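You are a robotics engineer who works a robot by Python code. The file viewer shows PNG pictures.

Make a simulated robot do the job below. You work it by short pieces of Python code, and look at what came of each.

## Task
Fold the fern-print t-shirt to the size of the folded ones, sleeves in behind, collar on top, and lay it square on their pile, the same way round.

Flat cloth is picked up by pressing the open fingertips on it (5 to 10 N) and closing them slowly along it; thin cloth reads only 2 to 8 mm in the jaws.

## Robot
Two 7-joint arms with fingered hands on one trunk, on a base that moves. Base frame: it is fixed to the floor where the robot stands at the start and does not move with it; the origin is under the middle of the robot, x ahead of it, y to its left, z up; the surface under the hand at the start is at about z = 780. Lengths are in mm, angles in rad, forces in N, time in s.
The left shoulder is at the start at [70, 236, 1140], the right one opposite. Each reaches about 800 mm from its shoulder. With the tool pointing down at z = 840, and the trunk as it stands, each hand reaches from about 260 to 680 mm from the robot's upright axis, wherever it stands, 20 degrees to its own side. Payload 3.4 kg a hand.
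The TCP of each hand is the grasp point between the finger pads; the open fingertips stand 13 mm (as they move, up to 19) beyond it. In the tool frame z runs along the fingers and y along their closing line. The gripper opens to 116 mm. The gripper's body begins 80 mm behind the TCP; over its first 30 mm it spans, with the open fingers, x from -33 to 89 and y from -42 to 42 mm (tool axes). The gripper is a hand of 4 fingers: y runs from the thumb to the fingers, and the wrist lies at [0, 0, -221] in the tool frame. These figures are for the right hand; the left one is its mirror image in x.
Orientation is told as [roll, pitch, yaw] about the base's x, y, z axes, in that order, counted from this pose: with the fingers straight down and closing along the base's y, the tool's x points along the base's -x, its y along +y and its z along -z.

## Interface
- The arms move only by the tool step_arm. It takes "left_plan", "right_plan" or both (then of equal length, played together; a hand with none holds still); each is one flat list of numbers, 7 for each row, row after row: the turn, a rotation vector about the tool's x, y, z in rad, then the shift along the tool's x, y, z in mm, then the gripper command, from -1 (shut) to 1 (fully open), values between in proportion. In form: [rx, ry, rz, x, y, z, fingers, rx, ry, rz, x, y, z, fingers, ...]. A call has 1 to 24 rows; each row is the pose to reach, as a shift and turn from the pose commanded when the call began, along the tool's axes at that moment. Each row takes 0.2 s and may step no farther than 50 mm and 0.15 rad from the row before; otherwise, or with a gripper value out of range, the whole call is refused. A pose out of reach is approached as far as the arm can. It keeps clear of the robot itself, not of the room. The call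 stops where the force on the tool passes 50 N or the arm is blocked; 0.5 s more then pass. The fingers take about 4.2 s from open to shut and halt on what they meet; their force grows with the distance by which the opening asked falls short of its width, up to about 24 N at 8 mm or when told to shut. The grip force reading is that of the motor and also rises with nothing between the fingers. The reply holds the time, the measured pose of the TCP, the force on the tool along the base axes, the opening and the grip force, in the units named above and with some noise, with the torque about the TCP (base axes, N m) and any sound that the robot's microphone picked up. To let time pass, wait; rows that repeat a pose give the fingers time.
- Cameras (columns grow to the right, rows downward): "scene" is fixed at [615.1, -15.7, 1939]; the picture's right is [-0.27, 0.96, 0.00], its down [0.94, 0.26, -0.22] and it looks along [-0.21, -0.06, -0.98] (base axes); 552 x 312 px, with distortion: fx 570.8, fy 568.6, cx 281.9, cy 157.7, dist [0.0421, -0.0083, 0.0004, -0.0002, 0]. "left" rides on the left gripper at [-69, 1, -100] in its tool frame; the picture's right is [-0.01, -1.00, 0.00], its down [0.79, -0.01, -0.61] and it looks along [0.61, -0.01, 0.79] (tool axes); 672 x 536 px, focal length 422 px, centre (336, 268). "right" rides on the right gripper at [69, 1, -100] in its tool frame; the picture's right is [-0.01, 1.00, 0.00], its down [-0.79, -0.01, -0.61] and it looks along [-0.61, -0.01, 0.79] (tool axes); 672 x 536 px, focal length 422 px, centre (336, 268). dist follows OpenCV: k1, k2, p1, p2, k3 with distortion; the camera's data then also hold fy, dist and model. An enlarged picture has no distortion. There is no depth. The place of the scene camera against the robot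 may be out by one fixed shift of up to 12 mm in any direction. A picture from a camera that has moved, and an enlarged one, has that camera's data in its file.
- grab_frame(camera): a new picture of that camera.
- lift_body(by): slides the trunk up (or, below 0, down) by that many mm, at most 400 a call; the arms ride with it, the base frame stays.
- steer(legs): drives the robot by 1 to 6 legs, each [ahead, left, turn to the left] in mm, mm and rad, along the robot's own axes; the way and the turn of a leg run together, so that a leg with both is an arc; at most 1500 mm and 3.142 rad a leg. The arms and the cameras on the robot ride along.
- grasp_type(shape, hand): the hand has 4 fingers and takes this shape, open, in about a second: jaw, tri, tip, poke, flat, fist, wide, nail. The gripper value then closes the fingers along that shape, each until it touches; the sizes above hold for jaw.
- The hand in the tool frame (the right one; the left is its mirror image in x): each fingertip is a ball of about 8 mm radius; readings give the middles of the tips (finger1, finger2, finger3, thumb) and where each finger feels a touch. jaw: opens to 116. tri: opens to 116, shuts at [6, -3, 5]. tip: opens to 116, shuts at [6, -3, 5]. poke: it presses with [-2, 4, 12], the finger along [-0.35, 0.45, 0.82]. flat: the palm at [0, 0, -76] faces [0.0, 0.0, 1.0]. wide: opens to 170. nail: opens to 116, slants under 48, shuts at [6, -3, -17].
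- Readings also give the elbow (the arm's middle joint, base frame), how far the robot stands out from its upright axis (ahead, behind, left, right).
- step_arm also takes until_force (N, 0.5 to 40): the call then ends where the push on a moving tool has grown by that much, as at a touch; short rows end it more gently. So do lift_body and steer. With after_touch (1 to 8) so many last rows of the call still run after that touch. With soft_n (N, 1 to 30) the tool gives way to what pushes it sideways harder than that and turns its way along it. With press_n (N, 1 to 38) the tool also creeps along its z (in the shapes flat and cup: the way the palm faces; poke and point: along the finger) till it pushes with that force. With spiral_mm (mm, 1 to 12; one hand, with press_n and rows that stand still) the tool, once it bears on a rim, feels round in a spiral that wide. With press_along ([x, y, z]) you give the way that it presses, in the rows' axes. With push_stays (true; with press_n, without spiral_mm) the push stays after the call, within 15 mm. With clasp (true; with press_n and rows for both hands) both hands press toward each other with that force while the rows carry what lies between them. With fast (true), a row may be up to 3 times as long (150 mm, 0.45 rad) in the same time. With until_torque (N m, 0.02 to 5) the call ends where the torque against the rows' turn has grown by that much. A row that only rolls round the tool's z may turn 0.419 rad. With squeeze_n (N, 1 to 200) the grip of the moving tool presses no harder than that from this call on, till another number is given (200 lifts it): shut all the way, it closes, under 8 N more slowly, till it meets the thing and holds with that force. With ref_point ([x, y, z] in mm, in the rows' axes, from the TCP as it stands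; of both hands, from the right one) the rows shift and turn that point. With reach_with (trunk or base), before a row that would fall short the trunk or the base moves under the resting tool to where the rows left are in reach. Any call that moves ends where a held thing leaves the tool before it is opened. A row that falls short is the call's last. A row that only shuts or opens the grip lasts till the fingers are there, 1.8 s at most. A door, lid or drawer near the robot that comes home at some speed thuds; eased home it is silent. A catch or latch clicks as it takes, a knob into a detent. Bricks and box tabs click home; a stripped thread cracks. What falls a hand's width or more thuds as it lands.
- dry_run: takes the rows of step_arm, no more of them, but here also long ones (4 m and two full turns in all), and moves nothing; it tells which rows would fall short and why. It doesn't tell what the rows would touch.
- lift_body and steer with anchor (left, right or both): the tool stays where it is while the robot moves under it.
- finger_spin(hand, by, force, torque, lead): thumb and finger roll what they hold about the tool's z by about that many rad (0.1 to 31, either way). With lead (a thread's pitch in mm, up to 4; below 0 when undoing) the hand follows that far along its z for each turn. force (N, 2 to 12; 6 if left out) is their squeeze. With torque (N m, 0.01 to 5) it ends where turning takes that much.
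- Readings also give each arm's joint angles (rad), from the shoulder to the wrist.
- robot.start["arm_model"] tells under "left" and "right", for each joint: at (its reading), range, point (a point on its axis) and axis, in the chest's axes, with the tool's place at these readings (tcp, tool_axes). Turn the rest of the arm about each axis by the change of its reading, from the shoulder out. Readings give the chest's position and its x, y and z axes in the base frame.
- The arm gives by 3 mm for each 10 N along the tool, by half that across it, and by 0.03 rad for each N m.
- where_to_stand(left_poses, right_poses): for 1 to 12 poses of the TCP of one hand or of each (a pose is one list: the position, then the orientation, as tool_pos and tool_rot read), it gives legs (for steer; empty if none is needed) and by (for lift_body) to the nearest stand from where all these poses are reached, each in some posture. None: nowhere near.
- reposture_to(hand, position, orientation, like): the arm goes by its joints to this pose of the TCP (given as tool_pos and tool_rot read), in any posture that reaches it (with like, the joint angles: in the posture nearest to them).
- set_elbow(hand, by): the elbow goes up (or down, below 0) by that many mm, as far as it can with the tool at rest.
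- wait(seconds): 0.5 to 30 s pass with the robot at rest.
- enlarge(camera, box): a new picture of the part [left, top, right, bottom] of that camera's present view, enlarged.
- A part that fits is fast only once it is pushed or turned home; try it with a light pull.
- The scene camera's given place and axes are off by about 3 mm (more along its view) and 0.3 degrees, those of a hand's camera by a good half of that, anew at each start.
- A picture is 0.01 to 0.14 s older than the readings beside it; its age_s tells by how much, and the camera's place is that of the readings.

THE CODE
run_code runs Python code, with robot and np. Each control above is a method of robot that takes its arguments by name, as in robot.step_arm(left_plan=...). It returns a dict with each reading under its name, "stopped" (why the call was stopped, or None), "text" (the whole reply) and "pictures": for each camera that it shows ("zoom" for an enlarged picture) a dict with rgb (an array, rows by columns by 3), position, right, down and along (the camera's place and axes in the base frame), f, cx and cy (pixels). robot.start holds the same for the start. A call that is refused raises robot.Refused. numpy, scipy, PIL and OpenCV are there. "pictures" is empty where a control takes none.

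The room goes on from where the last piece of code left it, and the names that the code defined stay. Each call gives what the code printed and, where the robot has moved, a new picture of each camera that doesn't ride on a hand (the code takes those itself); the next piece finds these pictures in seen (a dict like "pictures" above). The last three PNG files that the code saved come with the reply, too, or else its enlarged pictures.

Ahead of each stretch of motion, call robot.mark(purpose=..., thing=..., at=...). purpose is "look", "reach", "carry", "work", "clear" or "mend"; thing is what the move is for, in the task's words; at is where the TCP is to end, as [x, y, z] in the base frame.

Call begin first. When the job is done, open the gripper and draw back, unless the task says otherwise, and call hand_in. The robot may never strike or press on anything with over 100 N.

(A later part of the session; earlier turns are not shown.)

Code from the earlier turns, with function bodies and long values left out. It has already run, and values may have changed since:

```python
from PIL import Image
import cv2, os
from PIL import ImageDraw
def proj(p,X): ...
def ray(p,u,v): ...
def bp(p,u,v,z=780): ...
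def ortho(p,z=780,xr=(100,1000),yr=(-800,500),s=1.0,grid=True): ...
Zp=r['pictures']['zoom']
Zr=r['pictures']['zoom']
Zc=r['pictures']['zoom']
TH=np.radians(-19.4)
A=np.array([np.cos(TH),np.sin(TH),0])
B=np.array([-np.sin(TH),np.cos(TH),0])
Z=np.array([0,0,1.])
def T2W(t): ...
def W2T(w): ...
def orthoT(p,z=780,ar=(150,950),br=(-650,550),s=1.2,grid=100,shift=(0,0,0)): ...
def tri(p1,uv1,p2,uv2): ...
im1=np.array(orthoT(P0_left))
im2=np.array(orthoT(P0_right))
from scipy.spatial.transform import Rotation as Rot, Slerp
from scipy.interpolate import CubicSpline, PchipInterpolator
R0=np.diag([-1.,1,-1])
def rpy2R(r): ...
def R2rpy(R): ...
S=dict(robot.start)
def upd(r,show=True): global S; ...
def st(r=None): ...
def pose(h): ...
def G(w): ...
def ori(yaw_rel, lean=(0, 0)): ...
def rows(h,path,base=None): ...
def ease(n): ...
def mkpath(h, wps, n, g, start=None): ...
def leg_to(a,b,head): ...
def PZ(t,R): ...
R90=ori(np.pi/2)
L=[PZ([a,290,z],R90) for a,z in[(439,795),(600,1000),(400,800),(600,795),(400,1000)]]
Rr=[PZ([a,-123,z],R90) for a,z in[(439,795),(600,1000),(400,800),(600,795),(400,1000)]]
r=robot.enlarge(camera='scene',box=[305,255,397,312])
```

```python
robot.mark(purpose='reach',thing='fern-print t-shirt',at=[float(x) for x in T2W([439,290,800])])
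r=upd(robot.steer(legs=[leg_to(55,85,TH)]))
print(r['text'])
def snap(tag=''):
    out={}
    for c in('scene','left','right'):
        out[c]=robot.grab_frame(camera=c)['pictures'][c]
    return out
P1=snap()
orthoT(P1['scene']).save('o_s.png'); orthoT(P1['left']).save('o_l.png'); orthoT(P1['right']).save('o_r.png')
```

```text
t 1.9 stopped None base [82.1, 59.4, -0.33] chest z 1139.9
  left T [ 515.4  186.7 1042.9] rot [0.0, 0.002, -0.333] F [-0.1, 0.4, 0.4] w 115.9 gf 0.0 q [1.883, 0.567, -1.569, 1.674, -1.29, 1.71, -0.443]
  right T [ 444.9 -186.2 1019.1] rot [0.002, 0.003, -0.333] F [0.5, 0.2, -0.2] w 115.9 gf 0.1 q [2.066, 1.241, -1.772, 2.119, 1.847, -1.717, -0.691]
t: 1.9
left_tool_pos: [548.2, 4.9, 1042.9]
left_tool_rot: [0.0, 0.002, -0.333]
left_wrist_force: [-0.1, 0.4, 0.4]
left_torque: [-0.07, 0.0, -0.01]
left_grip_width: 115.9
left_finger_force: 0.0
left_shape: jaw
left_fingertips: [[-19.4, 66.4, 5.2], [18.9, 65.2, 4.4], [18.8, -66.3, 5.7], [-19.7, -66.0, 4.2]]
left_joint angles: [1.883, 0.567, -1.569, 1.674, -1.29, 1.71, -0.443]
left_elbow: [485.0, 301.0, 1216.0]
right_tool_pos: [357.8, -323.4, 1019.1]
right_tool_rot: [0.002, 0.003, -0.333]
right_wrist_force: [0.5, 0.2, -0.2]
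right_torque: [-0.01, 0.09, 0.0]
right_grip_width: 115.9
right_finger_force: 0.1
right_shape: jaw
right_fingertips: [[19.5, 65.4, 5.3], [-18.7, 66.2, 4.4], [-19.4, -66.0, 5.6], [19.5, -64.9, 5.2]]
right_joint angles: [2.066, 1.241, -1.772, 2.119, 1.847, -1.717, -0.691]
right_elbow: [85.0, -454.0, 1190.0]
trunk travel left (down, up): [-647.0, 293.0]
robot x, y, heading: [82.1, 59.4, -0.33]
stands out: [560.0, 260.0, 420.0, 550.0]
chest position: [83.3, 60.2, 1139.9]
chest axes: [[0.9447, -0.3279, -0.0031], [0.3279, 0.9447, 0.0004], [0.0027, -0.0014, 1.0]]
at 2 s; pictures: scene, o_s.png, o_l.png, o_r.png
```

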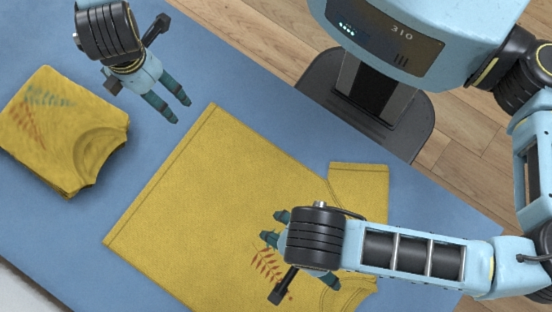

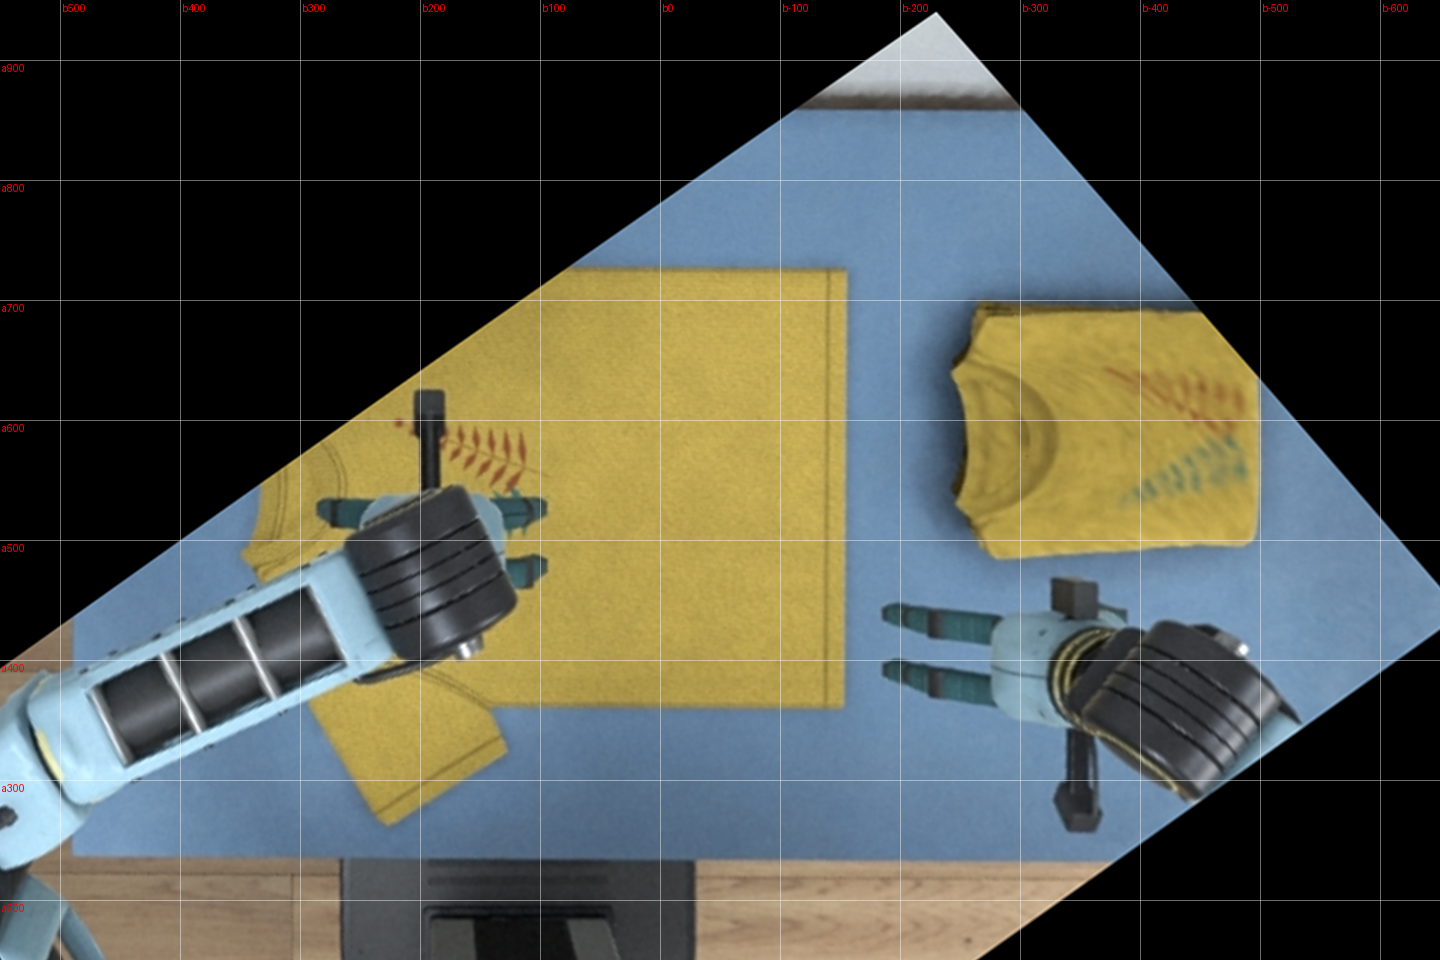

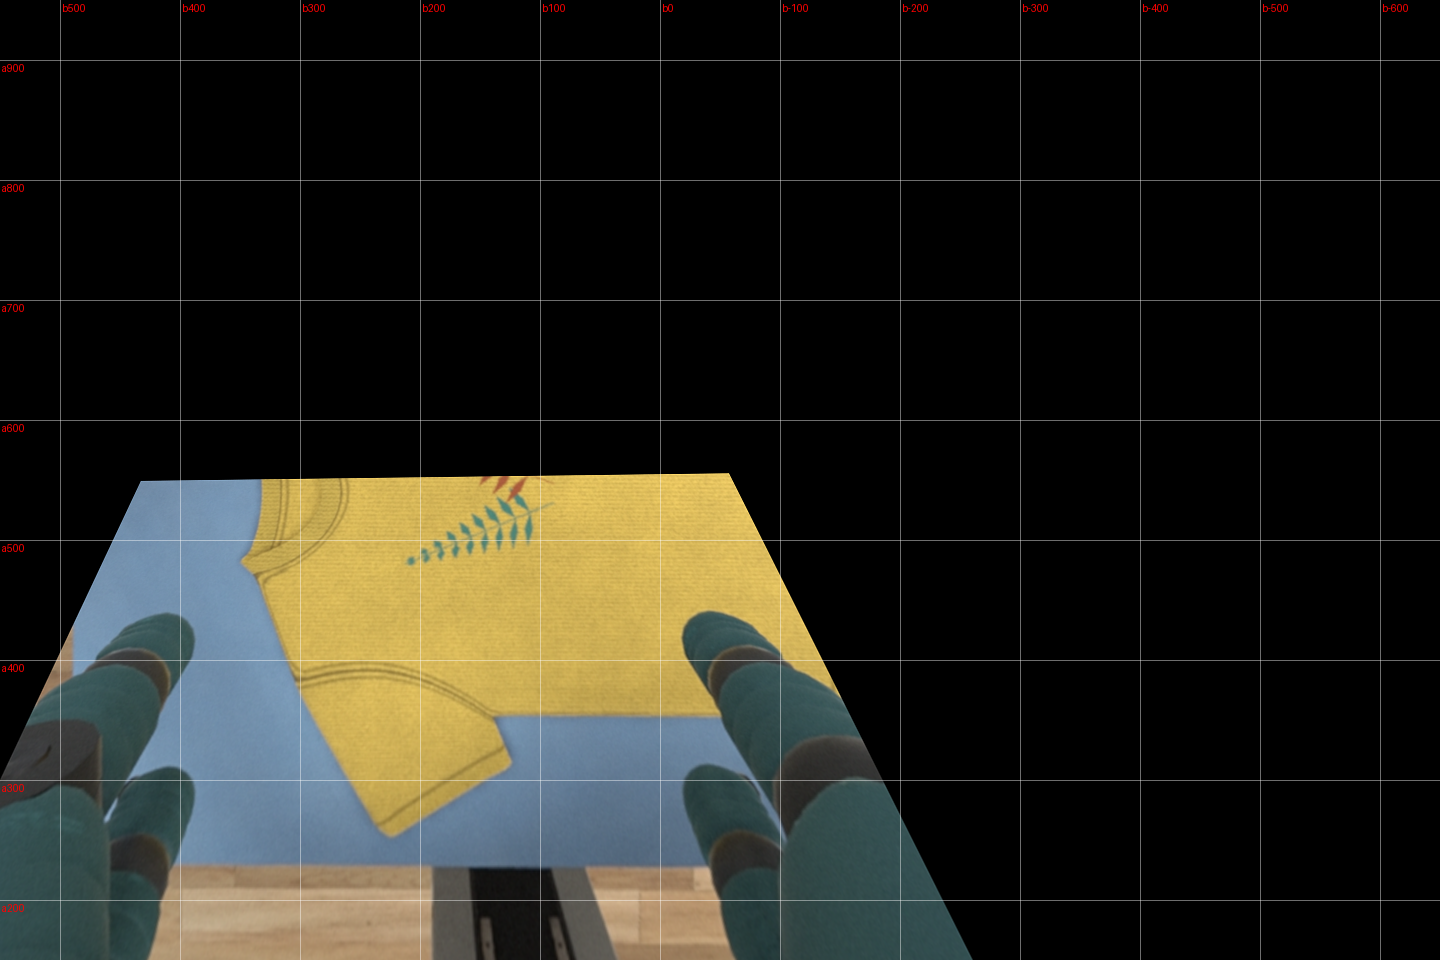

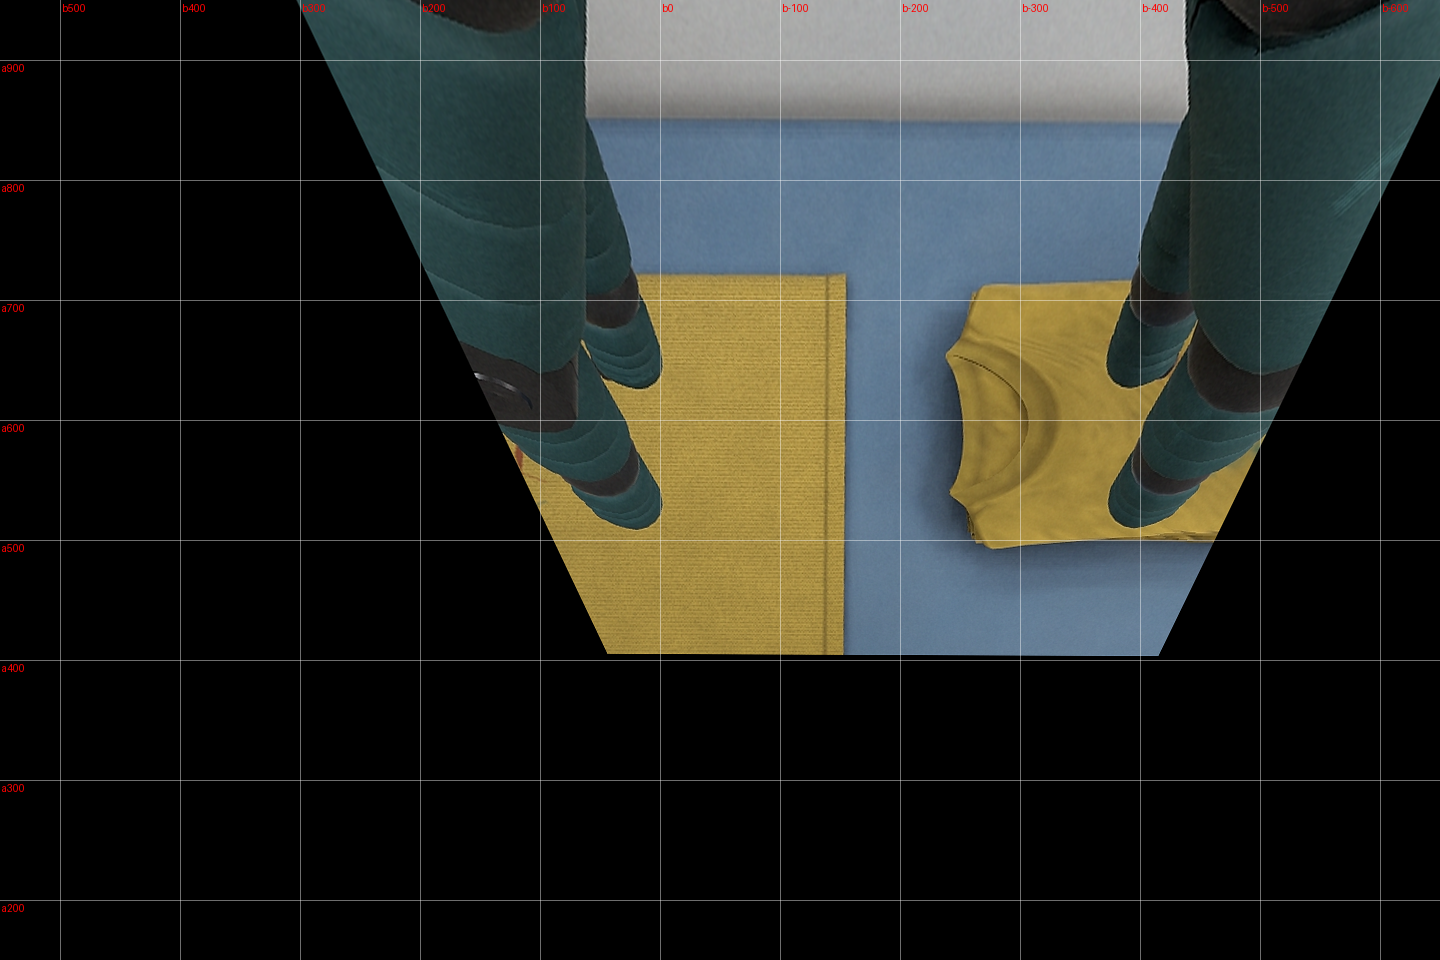

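```python
Rn=ori(np.pi/2,(-0.35,0)); Rf=ori(np.pi/2,(0.35,0))
def seq(b): return [([439,b,840],R90),([439,b,797],R90),([520,b,930],R90),([605,b,1000],R90),([500,b,880],Rn),([415,b,800],Rn),([405,b,860],Rn),([600,b,860],R90),([600,b,797],R90),([500,b,950],R90),([410,b,1000],R90),([500,b,880],R90),([585,b,800],Rf)]
lp=rows('left',[(T2W(t),R,0) for t,R in seq(292)]); rp=rows('right',[(T2W(t),R,0) for t,R in seq(-124)])
print(robot.dry_run(left_plan=lp,right_plan=rp)['text'])
print('pile collar near',tri(Zp,(238,172),P1['right'],proj(P1['right'],T2W([540,-241,780]))[0]))
print('pile collar far',tri(Zp,(177,254),P1['right'],proj(P1['right'],T2W([654,-238,780]))[0]))
Image.fromarray(P1['right']['rgb']).save('r.png')
```

```text
left hand would fall short: row 7 (row 7: joint 4 at its end (1 is at the shoulder); short by 31.0 mm and 0.0 rad; another posture of the arm reaches the last pose; with reach_with the robot looks for a place from which the rows are in reach)
right hand would fall short: row 7 (row 7: joint 4 at its end (1 is at the shoulder); short by 35.0 mm and 0.0 rad; another posture of the arm reaches the last pose; with reach_with the robot looks for a place from which the rows are in reach)
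left fingertips at the last pose, as now bent (base frame): [[594.0, 121.0, 819.0], [581.0, 85.0, 819.0], [698.0, 44.0, 774.0], [711.0, 80.0, 774.0]]
right fingertips at the last pose, as now bent (base frame): [[443.0, -307.0, 819.0], [456.0, -272.0, 819.0], [573.0, -313.0, 774.0], [560.0, -349.0, 774.0]]
pile collar near (array([ 531.2, -237.7,  797.9]), np.float64(0.8))
pile collar far (array([ 639.2, -234.8,  797.9]), np.float64(1.0))
at 2 s; pictures: scene, r.png
```

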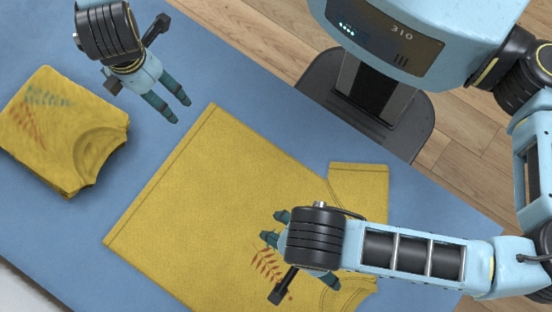

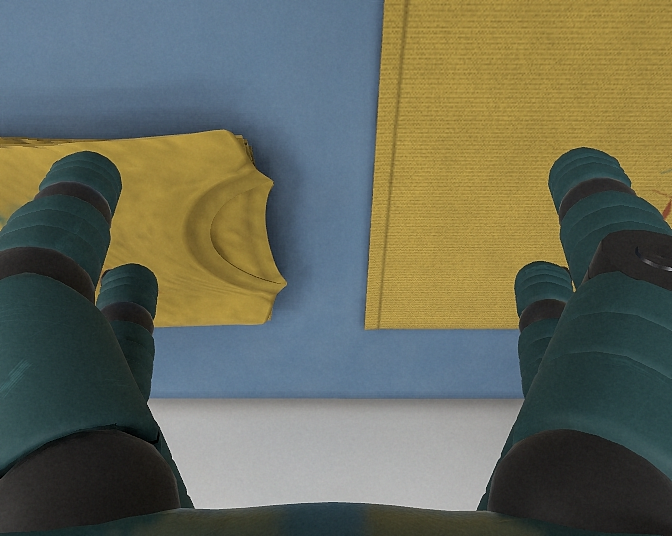

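```python
def go(lw,rw,n,gl,gr=None,show=True,**kw):
    gr=gl if gr is None else gr
    a={}
    if lw: a['left_plan']=rows('left',mkpath('left',lw,n,gl))
    if rw: a['right_plan']=rows('right',mkpath('right',rw,n,gr))
    return upd(robot.step_arm(**a,**kw),show)
robot.mark(purpose='reach',thing='fern-print t-shirt, near side at shoulder and hem',at=[float(x) for x in T2W([439,290,797])])
r=go([([439,290,825],R90)],[([439,-123,825],R90)],16,G(48))
print(S['left_fingertips'],S['right_fingertips'])
P2=snap()
Image.fromarray(np.hstack([P2['left']['rgb'],P2['right']['rgb']])).save('lr.png')
Image.fromarray(np.hstack([np.array(orthoT(P2['left'],ar=(300,600),br=(100,400),s=2,grid=50)),np.array(orthoT(P2['right'],ar=(300,600),br=(-250,50),s=2,grid=50))])).save('o_lr.png')
```

```text
t 6.3 stopped None base [82.2, 59.5, -0.332] chest z 1138.9
  left T [438.5 290.9 825.1] rot [0.0, 0.0, 1.231] F [0.5, -0.7, 0.4] w 48.0 gf 0.0 q [1.602, 1.03, -1.918, 2.149, -1.738, 1.293, 1.133]
  right T [ 438.  -122.7  825. ] rot [0.003, 0.003, 1.231] F [-0.3, 0.2, 0.0] w 48.1 gf 0.0 q [1.674, 1.033, -1.997, 2.157, 1.422, -1.265, -2.0]
[[-19.1, 32.0, 4.7], [18.6, 32.2, 4.9], [18.7, -32.2, 5.4], [-19.2, -31.9, 3.8]] [[18.9, 32.3, 3.6], [-18.4, 31.9, 3.7], [-18.6, -32.2, 3.6], [19.0, -32.0, 4.6]]
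at 6 s; pictures: scene, lr.png, o_lr.png
```

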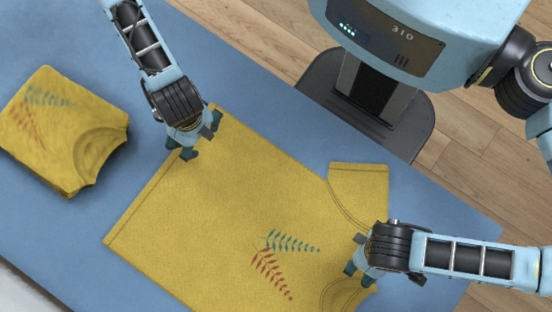

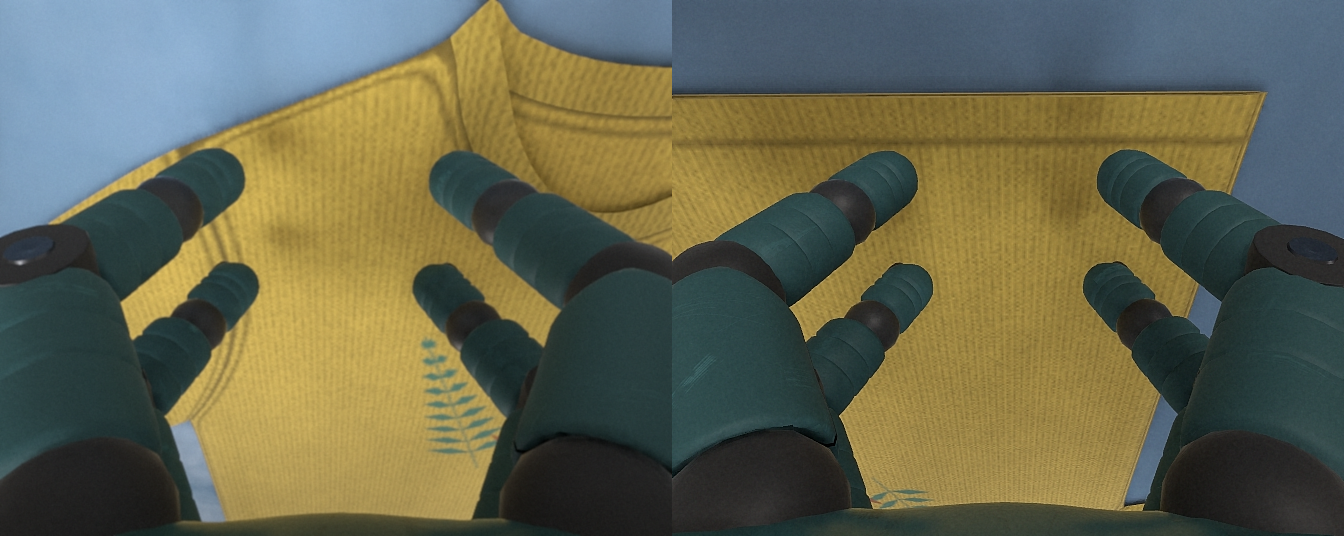

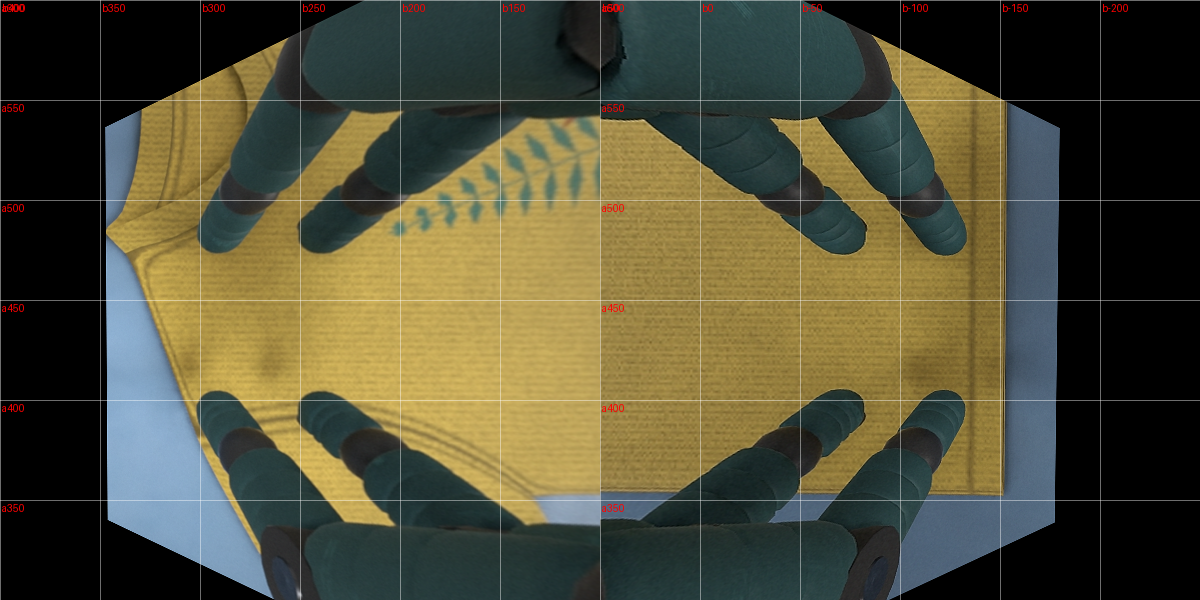

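```python
r=go([([439,285,806],R90),([439,285,790],R90)],[([439,-123,806],R90),([439,-123,790],R90)],8,G(48),until_force=4)
print(r['text'])
```

```text
t 8.6 stopped stopped in row 8 (left hand): the force on the tool changed by as much as was asked; the commanded pose now lies on the row's line, as far along as the tool got base [82.2, 59.5, -0.332] chest z 1138.8
  left T [438.4 284.7 796.1] rot [0.0, 0.002, 1.231] F [-0.2, -0.7, 1.7] w 48.2 gf 0.0 q [1.536, 0.984, -1.939, 2.107, -1.801, 1.239, 1.159]
  right T [ 439.5 -123.5  795.9] rot [-0.004, -0.002, 1.23] F [0.3, 0.4, 1.4] w 47.6 gf 0.0 q [1.606, 1.012, -2.019, 2.117, 1.354, -1.203, -1.993]
t: 8.6
left_tool_pos: [508.1, 122.9, 796.1]
left_tool_rot: [0.0, 0.002, 1.231]
left_wrist_force: [-0.2, -0.7, 1.7]
left_torque: [0.11, 0.0, 0.01]
left_grip_width: 48.2
left_finger_force: 0.0
left_shape: jaw
left_fingertips: [[-19.1, 32.0, 4.7], [18.6, 32.2, 4.9], [18.7, -32.2, 5.4], [-19.2, -31.9, 3.8]]
left_joint angles: [1.536, 0.984, -1.939, 2.107, -1.801, 1.239, 1.159]
left_elbow: [457.0, 406.0, 1122.0]
right_tool_pos: [373.5, -262.5, 795.9]
right_tool_rot: [-0.004, -0.002, 1.23]
right_wrist_force: [0.3, 0.4, 1.4]
right_torque: [0.03, 0.03, 0.0]
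right_grip_width: 47.6
right_finger_force: 0.0
right_shape: jaw
right_fingertips: [[19.1, 32.0, 4.2], [-19.6, 31.7, 4.4], [-18.8, -32.5, 5.0], [19.0, -32.0, 4.6]]
right_joint angles: [1.606, 1.012, -2.019, 2.117, 1.354, -1.203, -1.993]
right_elbow: [155.0, -445.0, 1132.0]
left joints allow a turn about the tool's z of: [4.189, -1.745]
right joints allow a turn about the tool's z of: [5.061, -1.047]
trunk travel left (down, up): [-646.0, 294.0]
robot x, y, heading: [82.2, 59.5, -0.332]
stands out: [450.0, 260.0, 520.0, 520.0]
chest position: [82.7, 61.1, 1138.8]
chest axes: [[0.9447, -0.328, -0.0022], [0.328, 0.9447, 0.0], [0.0021, -0.0007, 1.0]]
stopped in row 8 (left hand): the force on the tool changed by as much as was asked; the commanded pose now lies on the row's line, as far along as the tool got
at 9 s; pictures: scene
```

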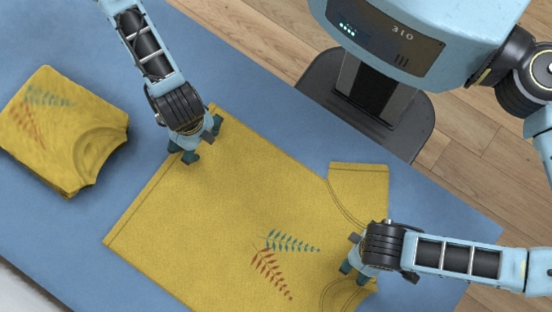

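```python
def pinch(w0,hands=('left','right'),f=7,nh=5,nc=14,ne=3):
    gs=[G(w0)]*nh+list(np.linspace(G(w0),-1,nc+1)[1:])+[-1]*ne
    pl=[float(x) for g in gs for x in [0,0,0,0,0,0,g]]
    return upd(robot.step_arm(**{h+'_plan':pl for h in hands},press_n=f))
robot.mark(purpose='work',thing='fern-print t-shirt: pinch the near fold line',at=[float(x) for x in T2W([439,285,795])])
r=pinch(48)
print(r['text'])
def look():
    P=snap(); Image.fromarray(np.hstack([P['left']['rgb'],P['right']['rgb']])).save('lr.png'); return P
P3=look()
```

```text
t 17.6 stopped None base [82.2, 59.5, -0.332] chest z 1139.0
  left T [438.5 284.6 793.3] rot [-0.003, 0.002, 1.23] F [0.7, -0.5, 6.5] w 12.8 gf 24.4 q [1.524, 0.981, -1.937, 2.101, -1.812, 1.234, 1.159]
  right T [ 438.7 -122.9  793.8] rot [-0.004, -0.003, 1.23] F [0.3, 1.3, 7.0] w 12.0 gf 23.9 q [1.593, 1.011, -2.014, 2.112, 1.349, -1.199, -1.995]
t: 17.6
left_tool_pos: [508.1, 122.8, 793.3]
left_tool_rot: [-0.003, 0.002, 1.23]
left_wrist_force: [0.7, -0.5, 6.5]
left_mean force: [0.28, -0.45, 6.3]
left_torque: [-0.09, -0.01, -0.02]
left_grip_width: 12.8
left_finger_force: 24.4
left_shape: jaw
left_fingertips: [[-18.6, 7.1, 2.4], [18.9, 7.7, 2.2], [19.2, -7.8, 2.1], [-18.5, -10.1, 2.2]]
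left_joint angles: [1.524, 0.981, -1.937, 2.101, -1.812, 1.234, 1.159]
left_elbow: [458.0, 406.0, 1121.0]
right_tool_pos: [373.0, -261.7, 793.8]
right_tool_rot: [-0.004, -0.003, 1.23]
right_wrist_force: [0.3, 1.3, 7.0]
right_mean force: [0.46, 0.36, 6.46]
right_torque: [0.0, -0.03, 0.0]
right_grip_width: 12.0
right_finger_force: 23.9
right_shape: jaw
right_fingertips: [[19.1, 8.4, 1.1], [-19.4, 8.1, 1.9], [-18.7, -8.1, 2.6], [18.6, -9.3, 1.9]]
right_joint angles: [1.593, 1.011, -2.014, 2.112, 1.349, -1.199, -1.995]
right_elbow: [156.0, -445.0, 1131.0]
left joints allow a turn about the tool's z of: [4.189, -1.92]
right joints allow a turn about the tool's z of: [5.061, -1.047]
trunk travel left (down, up): [-646.0, 294.0]
robot x, y, heading: [82.2, 59.5, -0.332]
stands out: [440.0, 260.0, 520.0, 520.0]
chest position: [81.9, 61.5, 1139.0]
chest axes: [[0.9447, -0.328, -0.0014], [0.328, 0.9447, -0.0001], [0.0014, -0.0004, 1.0]]
at 18 s; pictures: scene, lr.png
```

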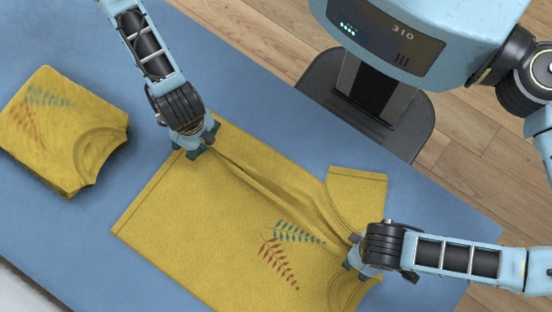

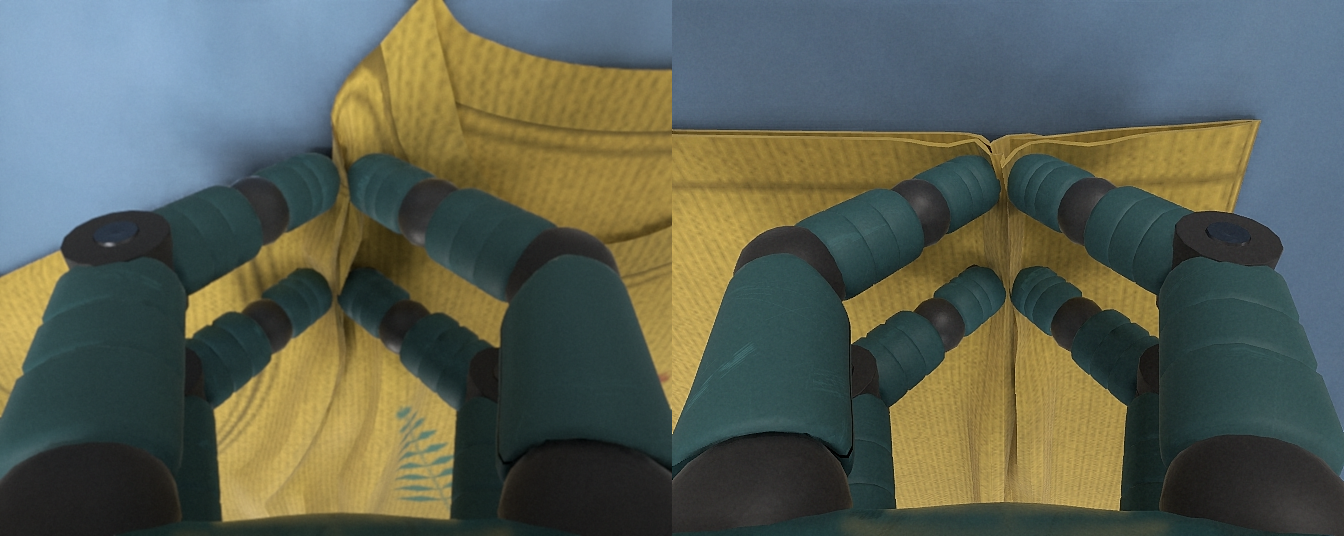

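```python
a=robot.enlarge(camera='right',box=[250,90,410,218])['pictures']['zoom']['rgb']
b=robot.enlarge(camera='left',box=[240,40,480,232])['pictures']['zoom']['rgb']
Image.fromarray(np.hstack([b,a])).save('z1.png')
orthoT(P3['scene'],ar=(200,800),br=(-250,450),s=1.8,grid=50).save('o_s.png')
```

```text
at 18 s; pictures: z1.png, o_s.png
```

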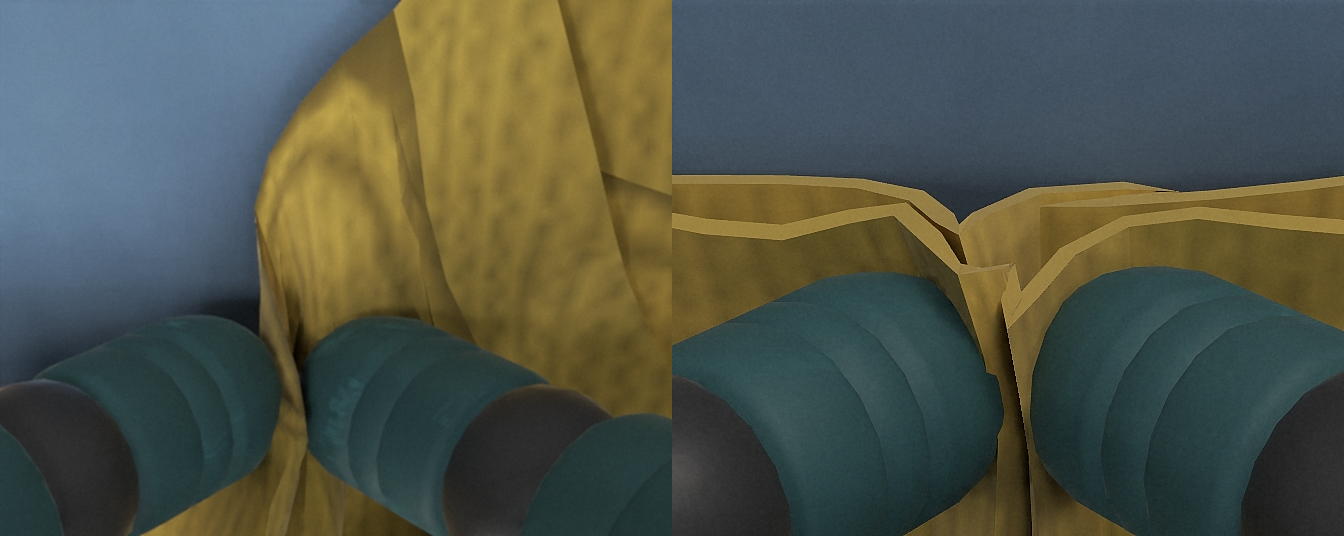

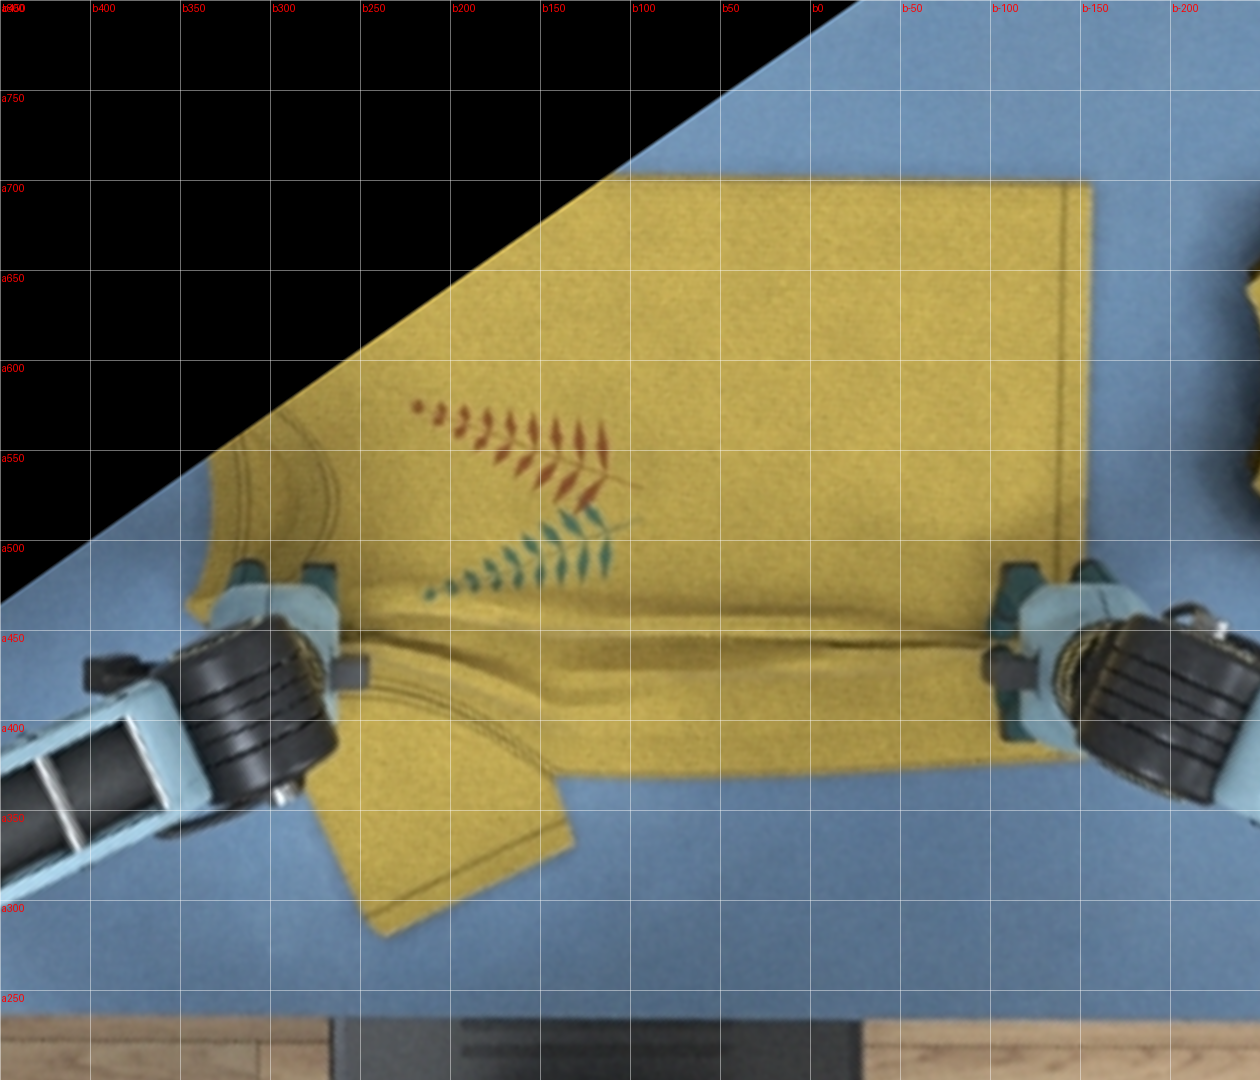

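```python
robot.mark(purpose='work',thing='fern-print t-shirt: fold the near side and sleeve in behind',at=[float(x) for x in T2W([590,287,985])])
def two(pts,bl,br,R=None): 
    return [([p[0],bl,p[1]],p[2] if len(p)>2 else R) for p in pts],[([p[0],br,p[1]],p[2] if len(p)>2 else R) for p in pts]
lw,rw=two([(452,840),(500,920),(590,985)],287,-125,R90)
r=go(lw,rw,14,-1)
P4=look()
Image.fromarray(P4['scene']['rgb']).resize((1380,780),Image.LANCZOS).save('s.png')
```

```text
t 21.0 stopped None base [82.2, 59.5, -0.332] chest z 1138.6
  left T [590.5 286.7 981.8] rot [0.0, 0.002, 1.23] F [-0.9, -1.4, -0.3] w 12.7 gf 24.3 q [1.792, 0.691, -1.684, 1.461, -1.405, 1.614, 0.757]
  right T [ 590.6 -124.4  982.6] rot [-0.002, -0.002, 1.239] F [0.6, 0.7, -0.7] w 12.0 gf 24.2 q [1.836, 0.723, -1.742, 1.478, 1.766, -1.59, -2.403]
at 21 s; pictures: scene, lr.png, s.png
```

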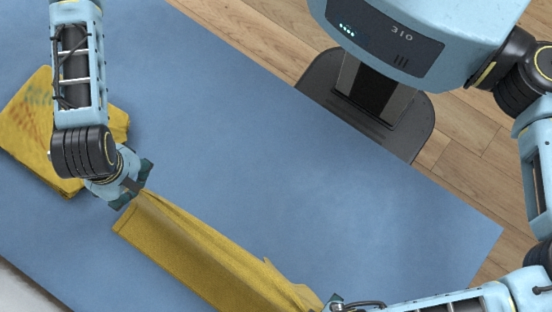

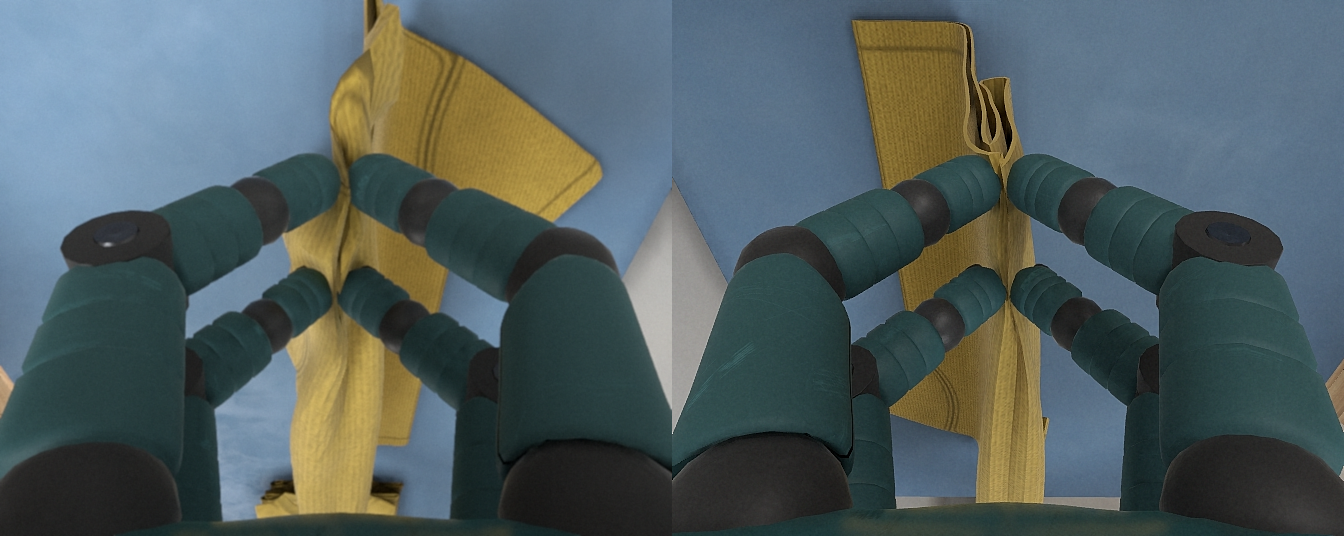

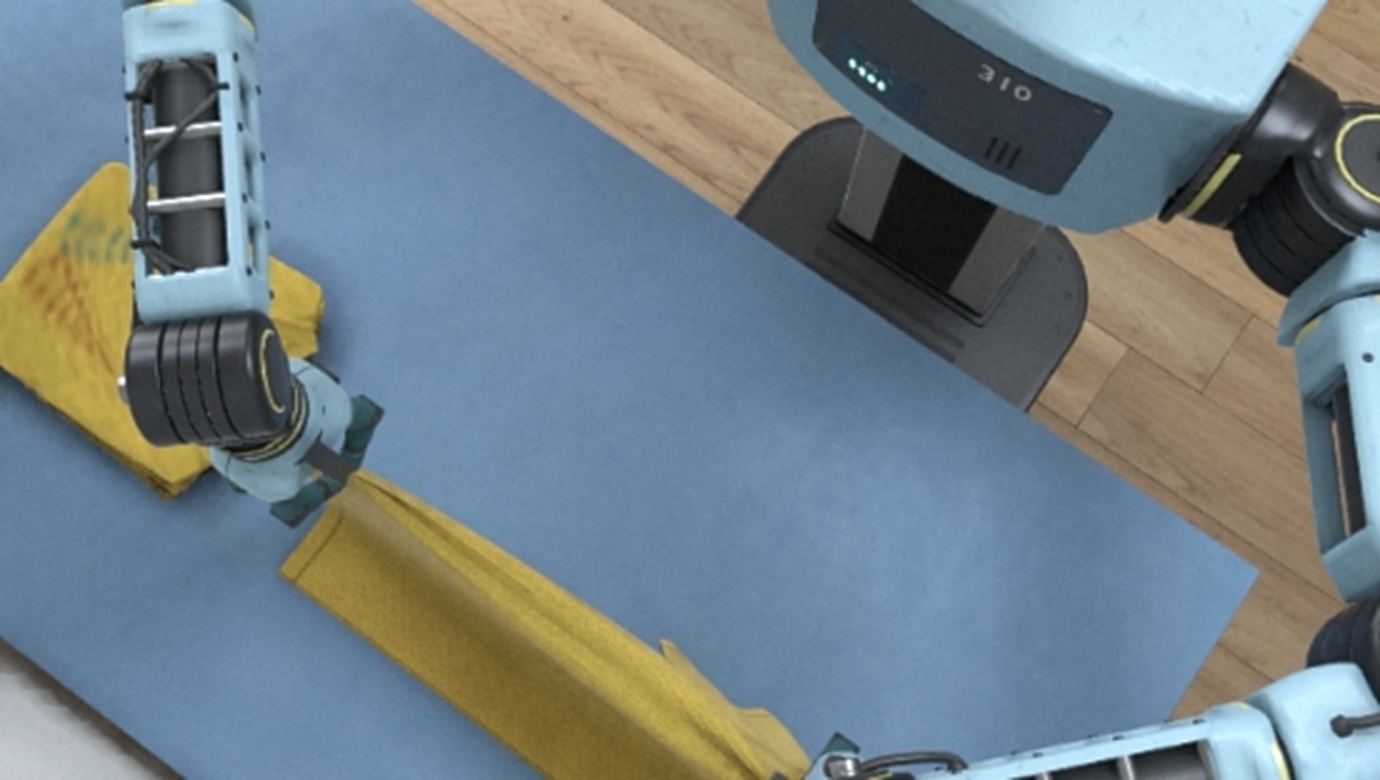

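```python
a=robot.enlarge(camera='right',box=[210,5,430,181])['pictures']['zoom']['rgb']
b=robot.enlarge(camera='left',box=[240,0,480,192])['pictures']['zoom']['rgb']
Image.fromarray(np.hstack([b,a])).save('z1.png')
b=robot.enlarge(camera='scene',box=[200,220,362,312])['pictures']['zoom']['rgb']
Image.fromarray(b).resize((1104,630),Image.LANCZOS).save('z2.png')
for uv in [(265,257),(305,284)]:
    print([W2T(bp(P4['scene'],*uv,z)).round() for z in (790,820,850,880)])
print([W2T(bp(P4['right'],1047-672,418,z)).round() for z in (790,820,850,880)])
print(tri(P4['scene'],(265,257),P4['right'],(1047-672,418)))
```

```text
[array([562., 132., 790.]), array([562., 133., 820.]), array([563., 135., 850.]), array([563., 136., 880.])]
[array([559., 226., 790.]), array([560., 225., 820.]), array([560., 224., 850.]), array([561., 223., 880.])]
[array([546., 261., 790.]), array([550., 214., 820.]), array([555., 168., 850.]), array([560., 122., 880.])]
(array([560.7, 135.6, 871. ]), np.float64(5.1))
at 23 s; pictures: z1.png, z2.png
```

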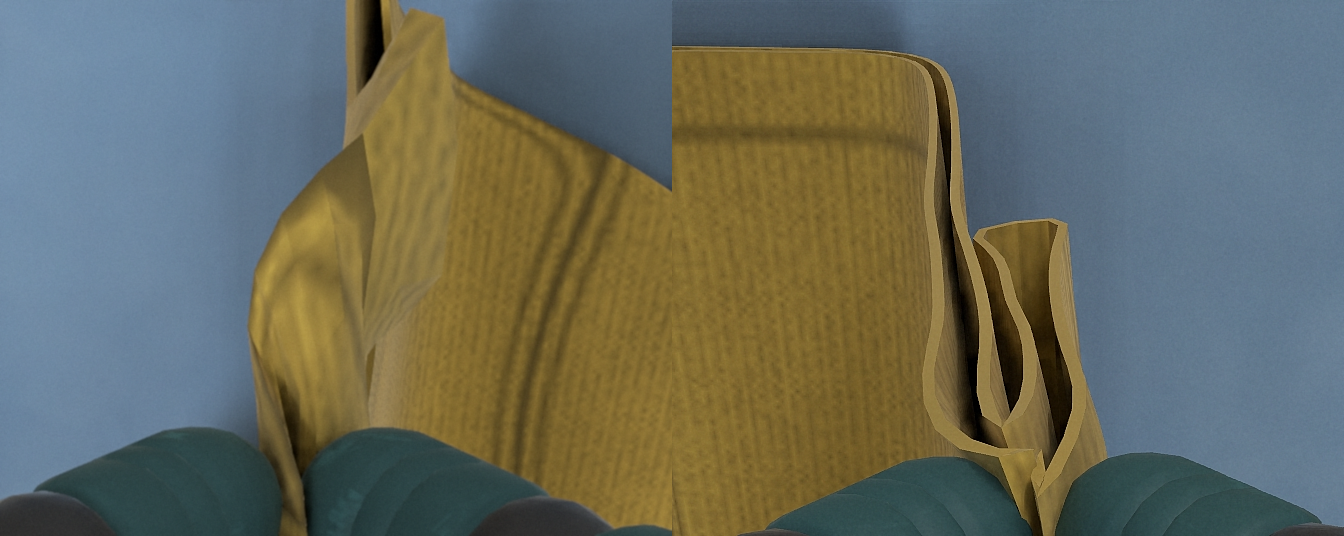

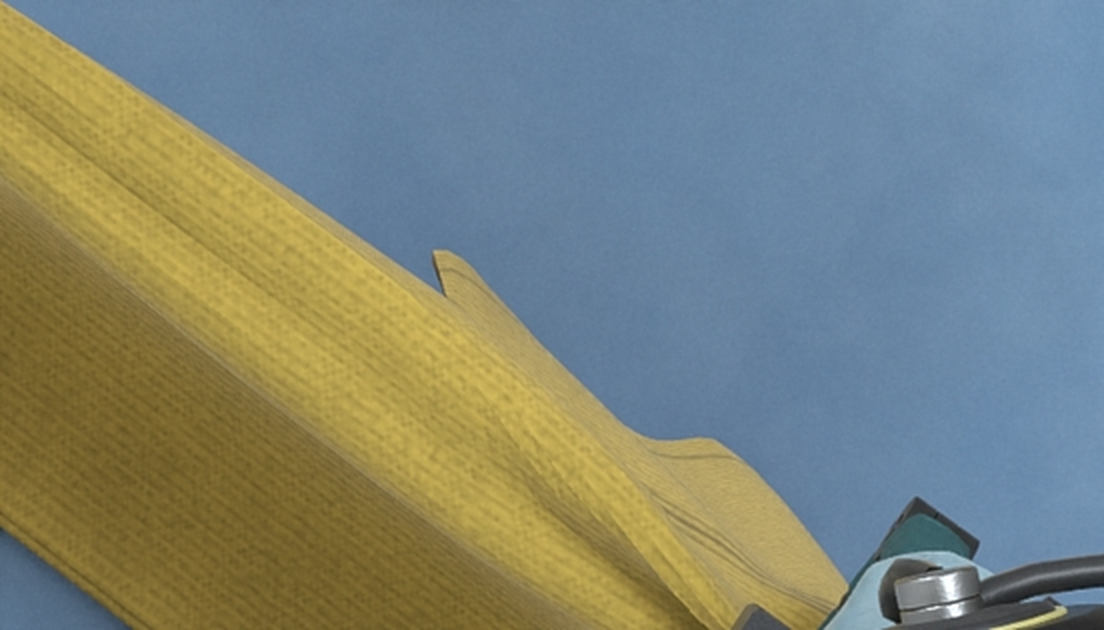

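```python
robot.mark(purpose='work',thing='fern-print t-shirt: lay the near side and sleeve under',at=[float(x) for x in T2W([382,287,803])])
Rl=ori(np.pi/2,(-0.12,0))
lw,rw=two([(572,952,R90),(520,936,R90),(490,903,R90),(462,865,R90),(425,839,Rl),(400,817,Rl),(382,803,Rl)],287,-125)
lp=rows('left',mkpath('left',lw,20,-1)); rp=rows('right',mkpath('right',rw,20,-1))
t=robot.dry_run(left_plan=lp,right_plan=rp)['text']; print(t)
if 'short' not in t.split('fingertips')[0] or 'no row' in t:
    r=go(lw,rw,20,-1)
    P5=look()
    orthoT(P5['scene'],ar=(200,800),br=(-250,450),s=1.8,grid=50).save('o_s.png')
```

```text
every row is in reach
left fingertips at the last pose, as now bent (base frame): [[455.0, 164.0, 801.0], [442.0, 129.0, 800.0], [457.0, 124.0, 802.0], [471.0, 159.0, 803.0]]
right fingertips at the last pose, as now bent (base frame): [[304.0, -260.0, 800.0], [317.0, -224.0, 800.0], [332.0, -229.0, 802.0], [321.0, -264.0, 802.0]]
t 27.1 stopped None base [82.2, 59.5, -0.332] chest z 1141.9
  left T [381.  287.  803.3] rot [-0.117, -0.005, 1.236] F [0.4, -1.7, 0.8] w 12.7 gf 24.1 q [1.477, 1.143, -1.962, 2.414, -2.086, 1.271, 1.368]
  right T [ 381.  -124.6  803.3] rot [-0.112, 0.002, 1.229] F [1.1, 0.5, 0.2] w 12.0 gf 24.0 q [1.566, 1.178, -2.058, 2.423, 1.07, -1.232, -1.789]
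at 27 s; pictures: scene, lr.png, o_s.png
```

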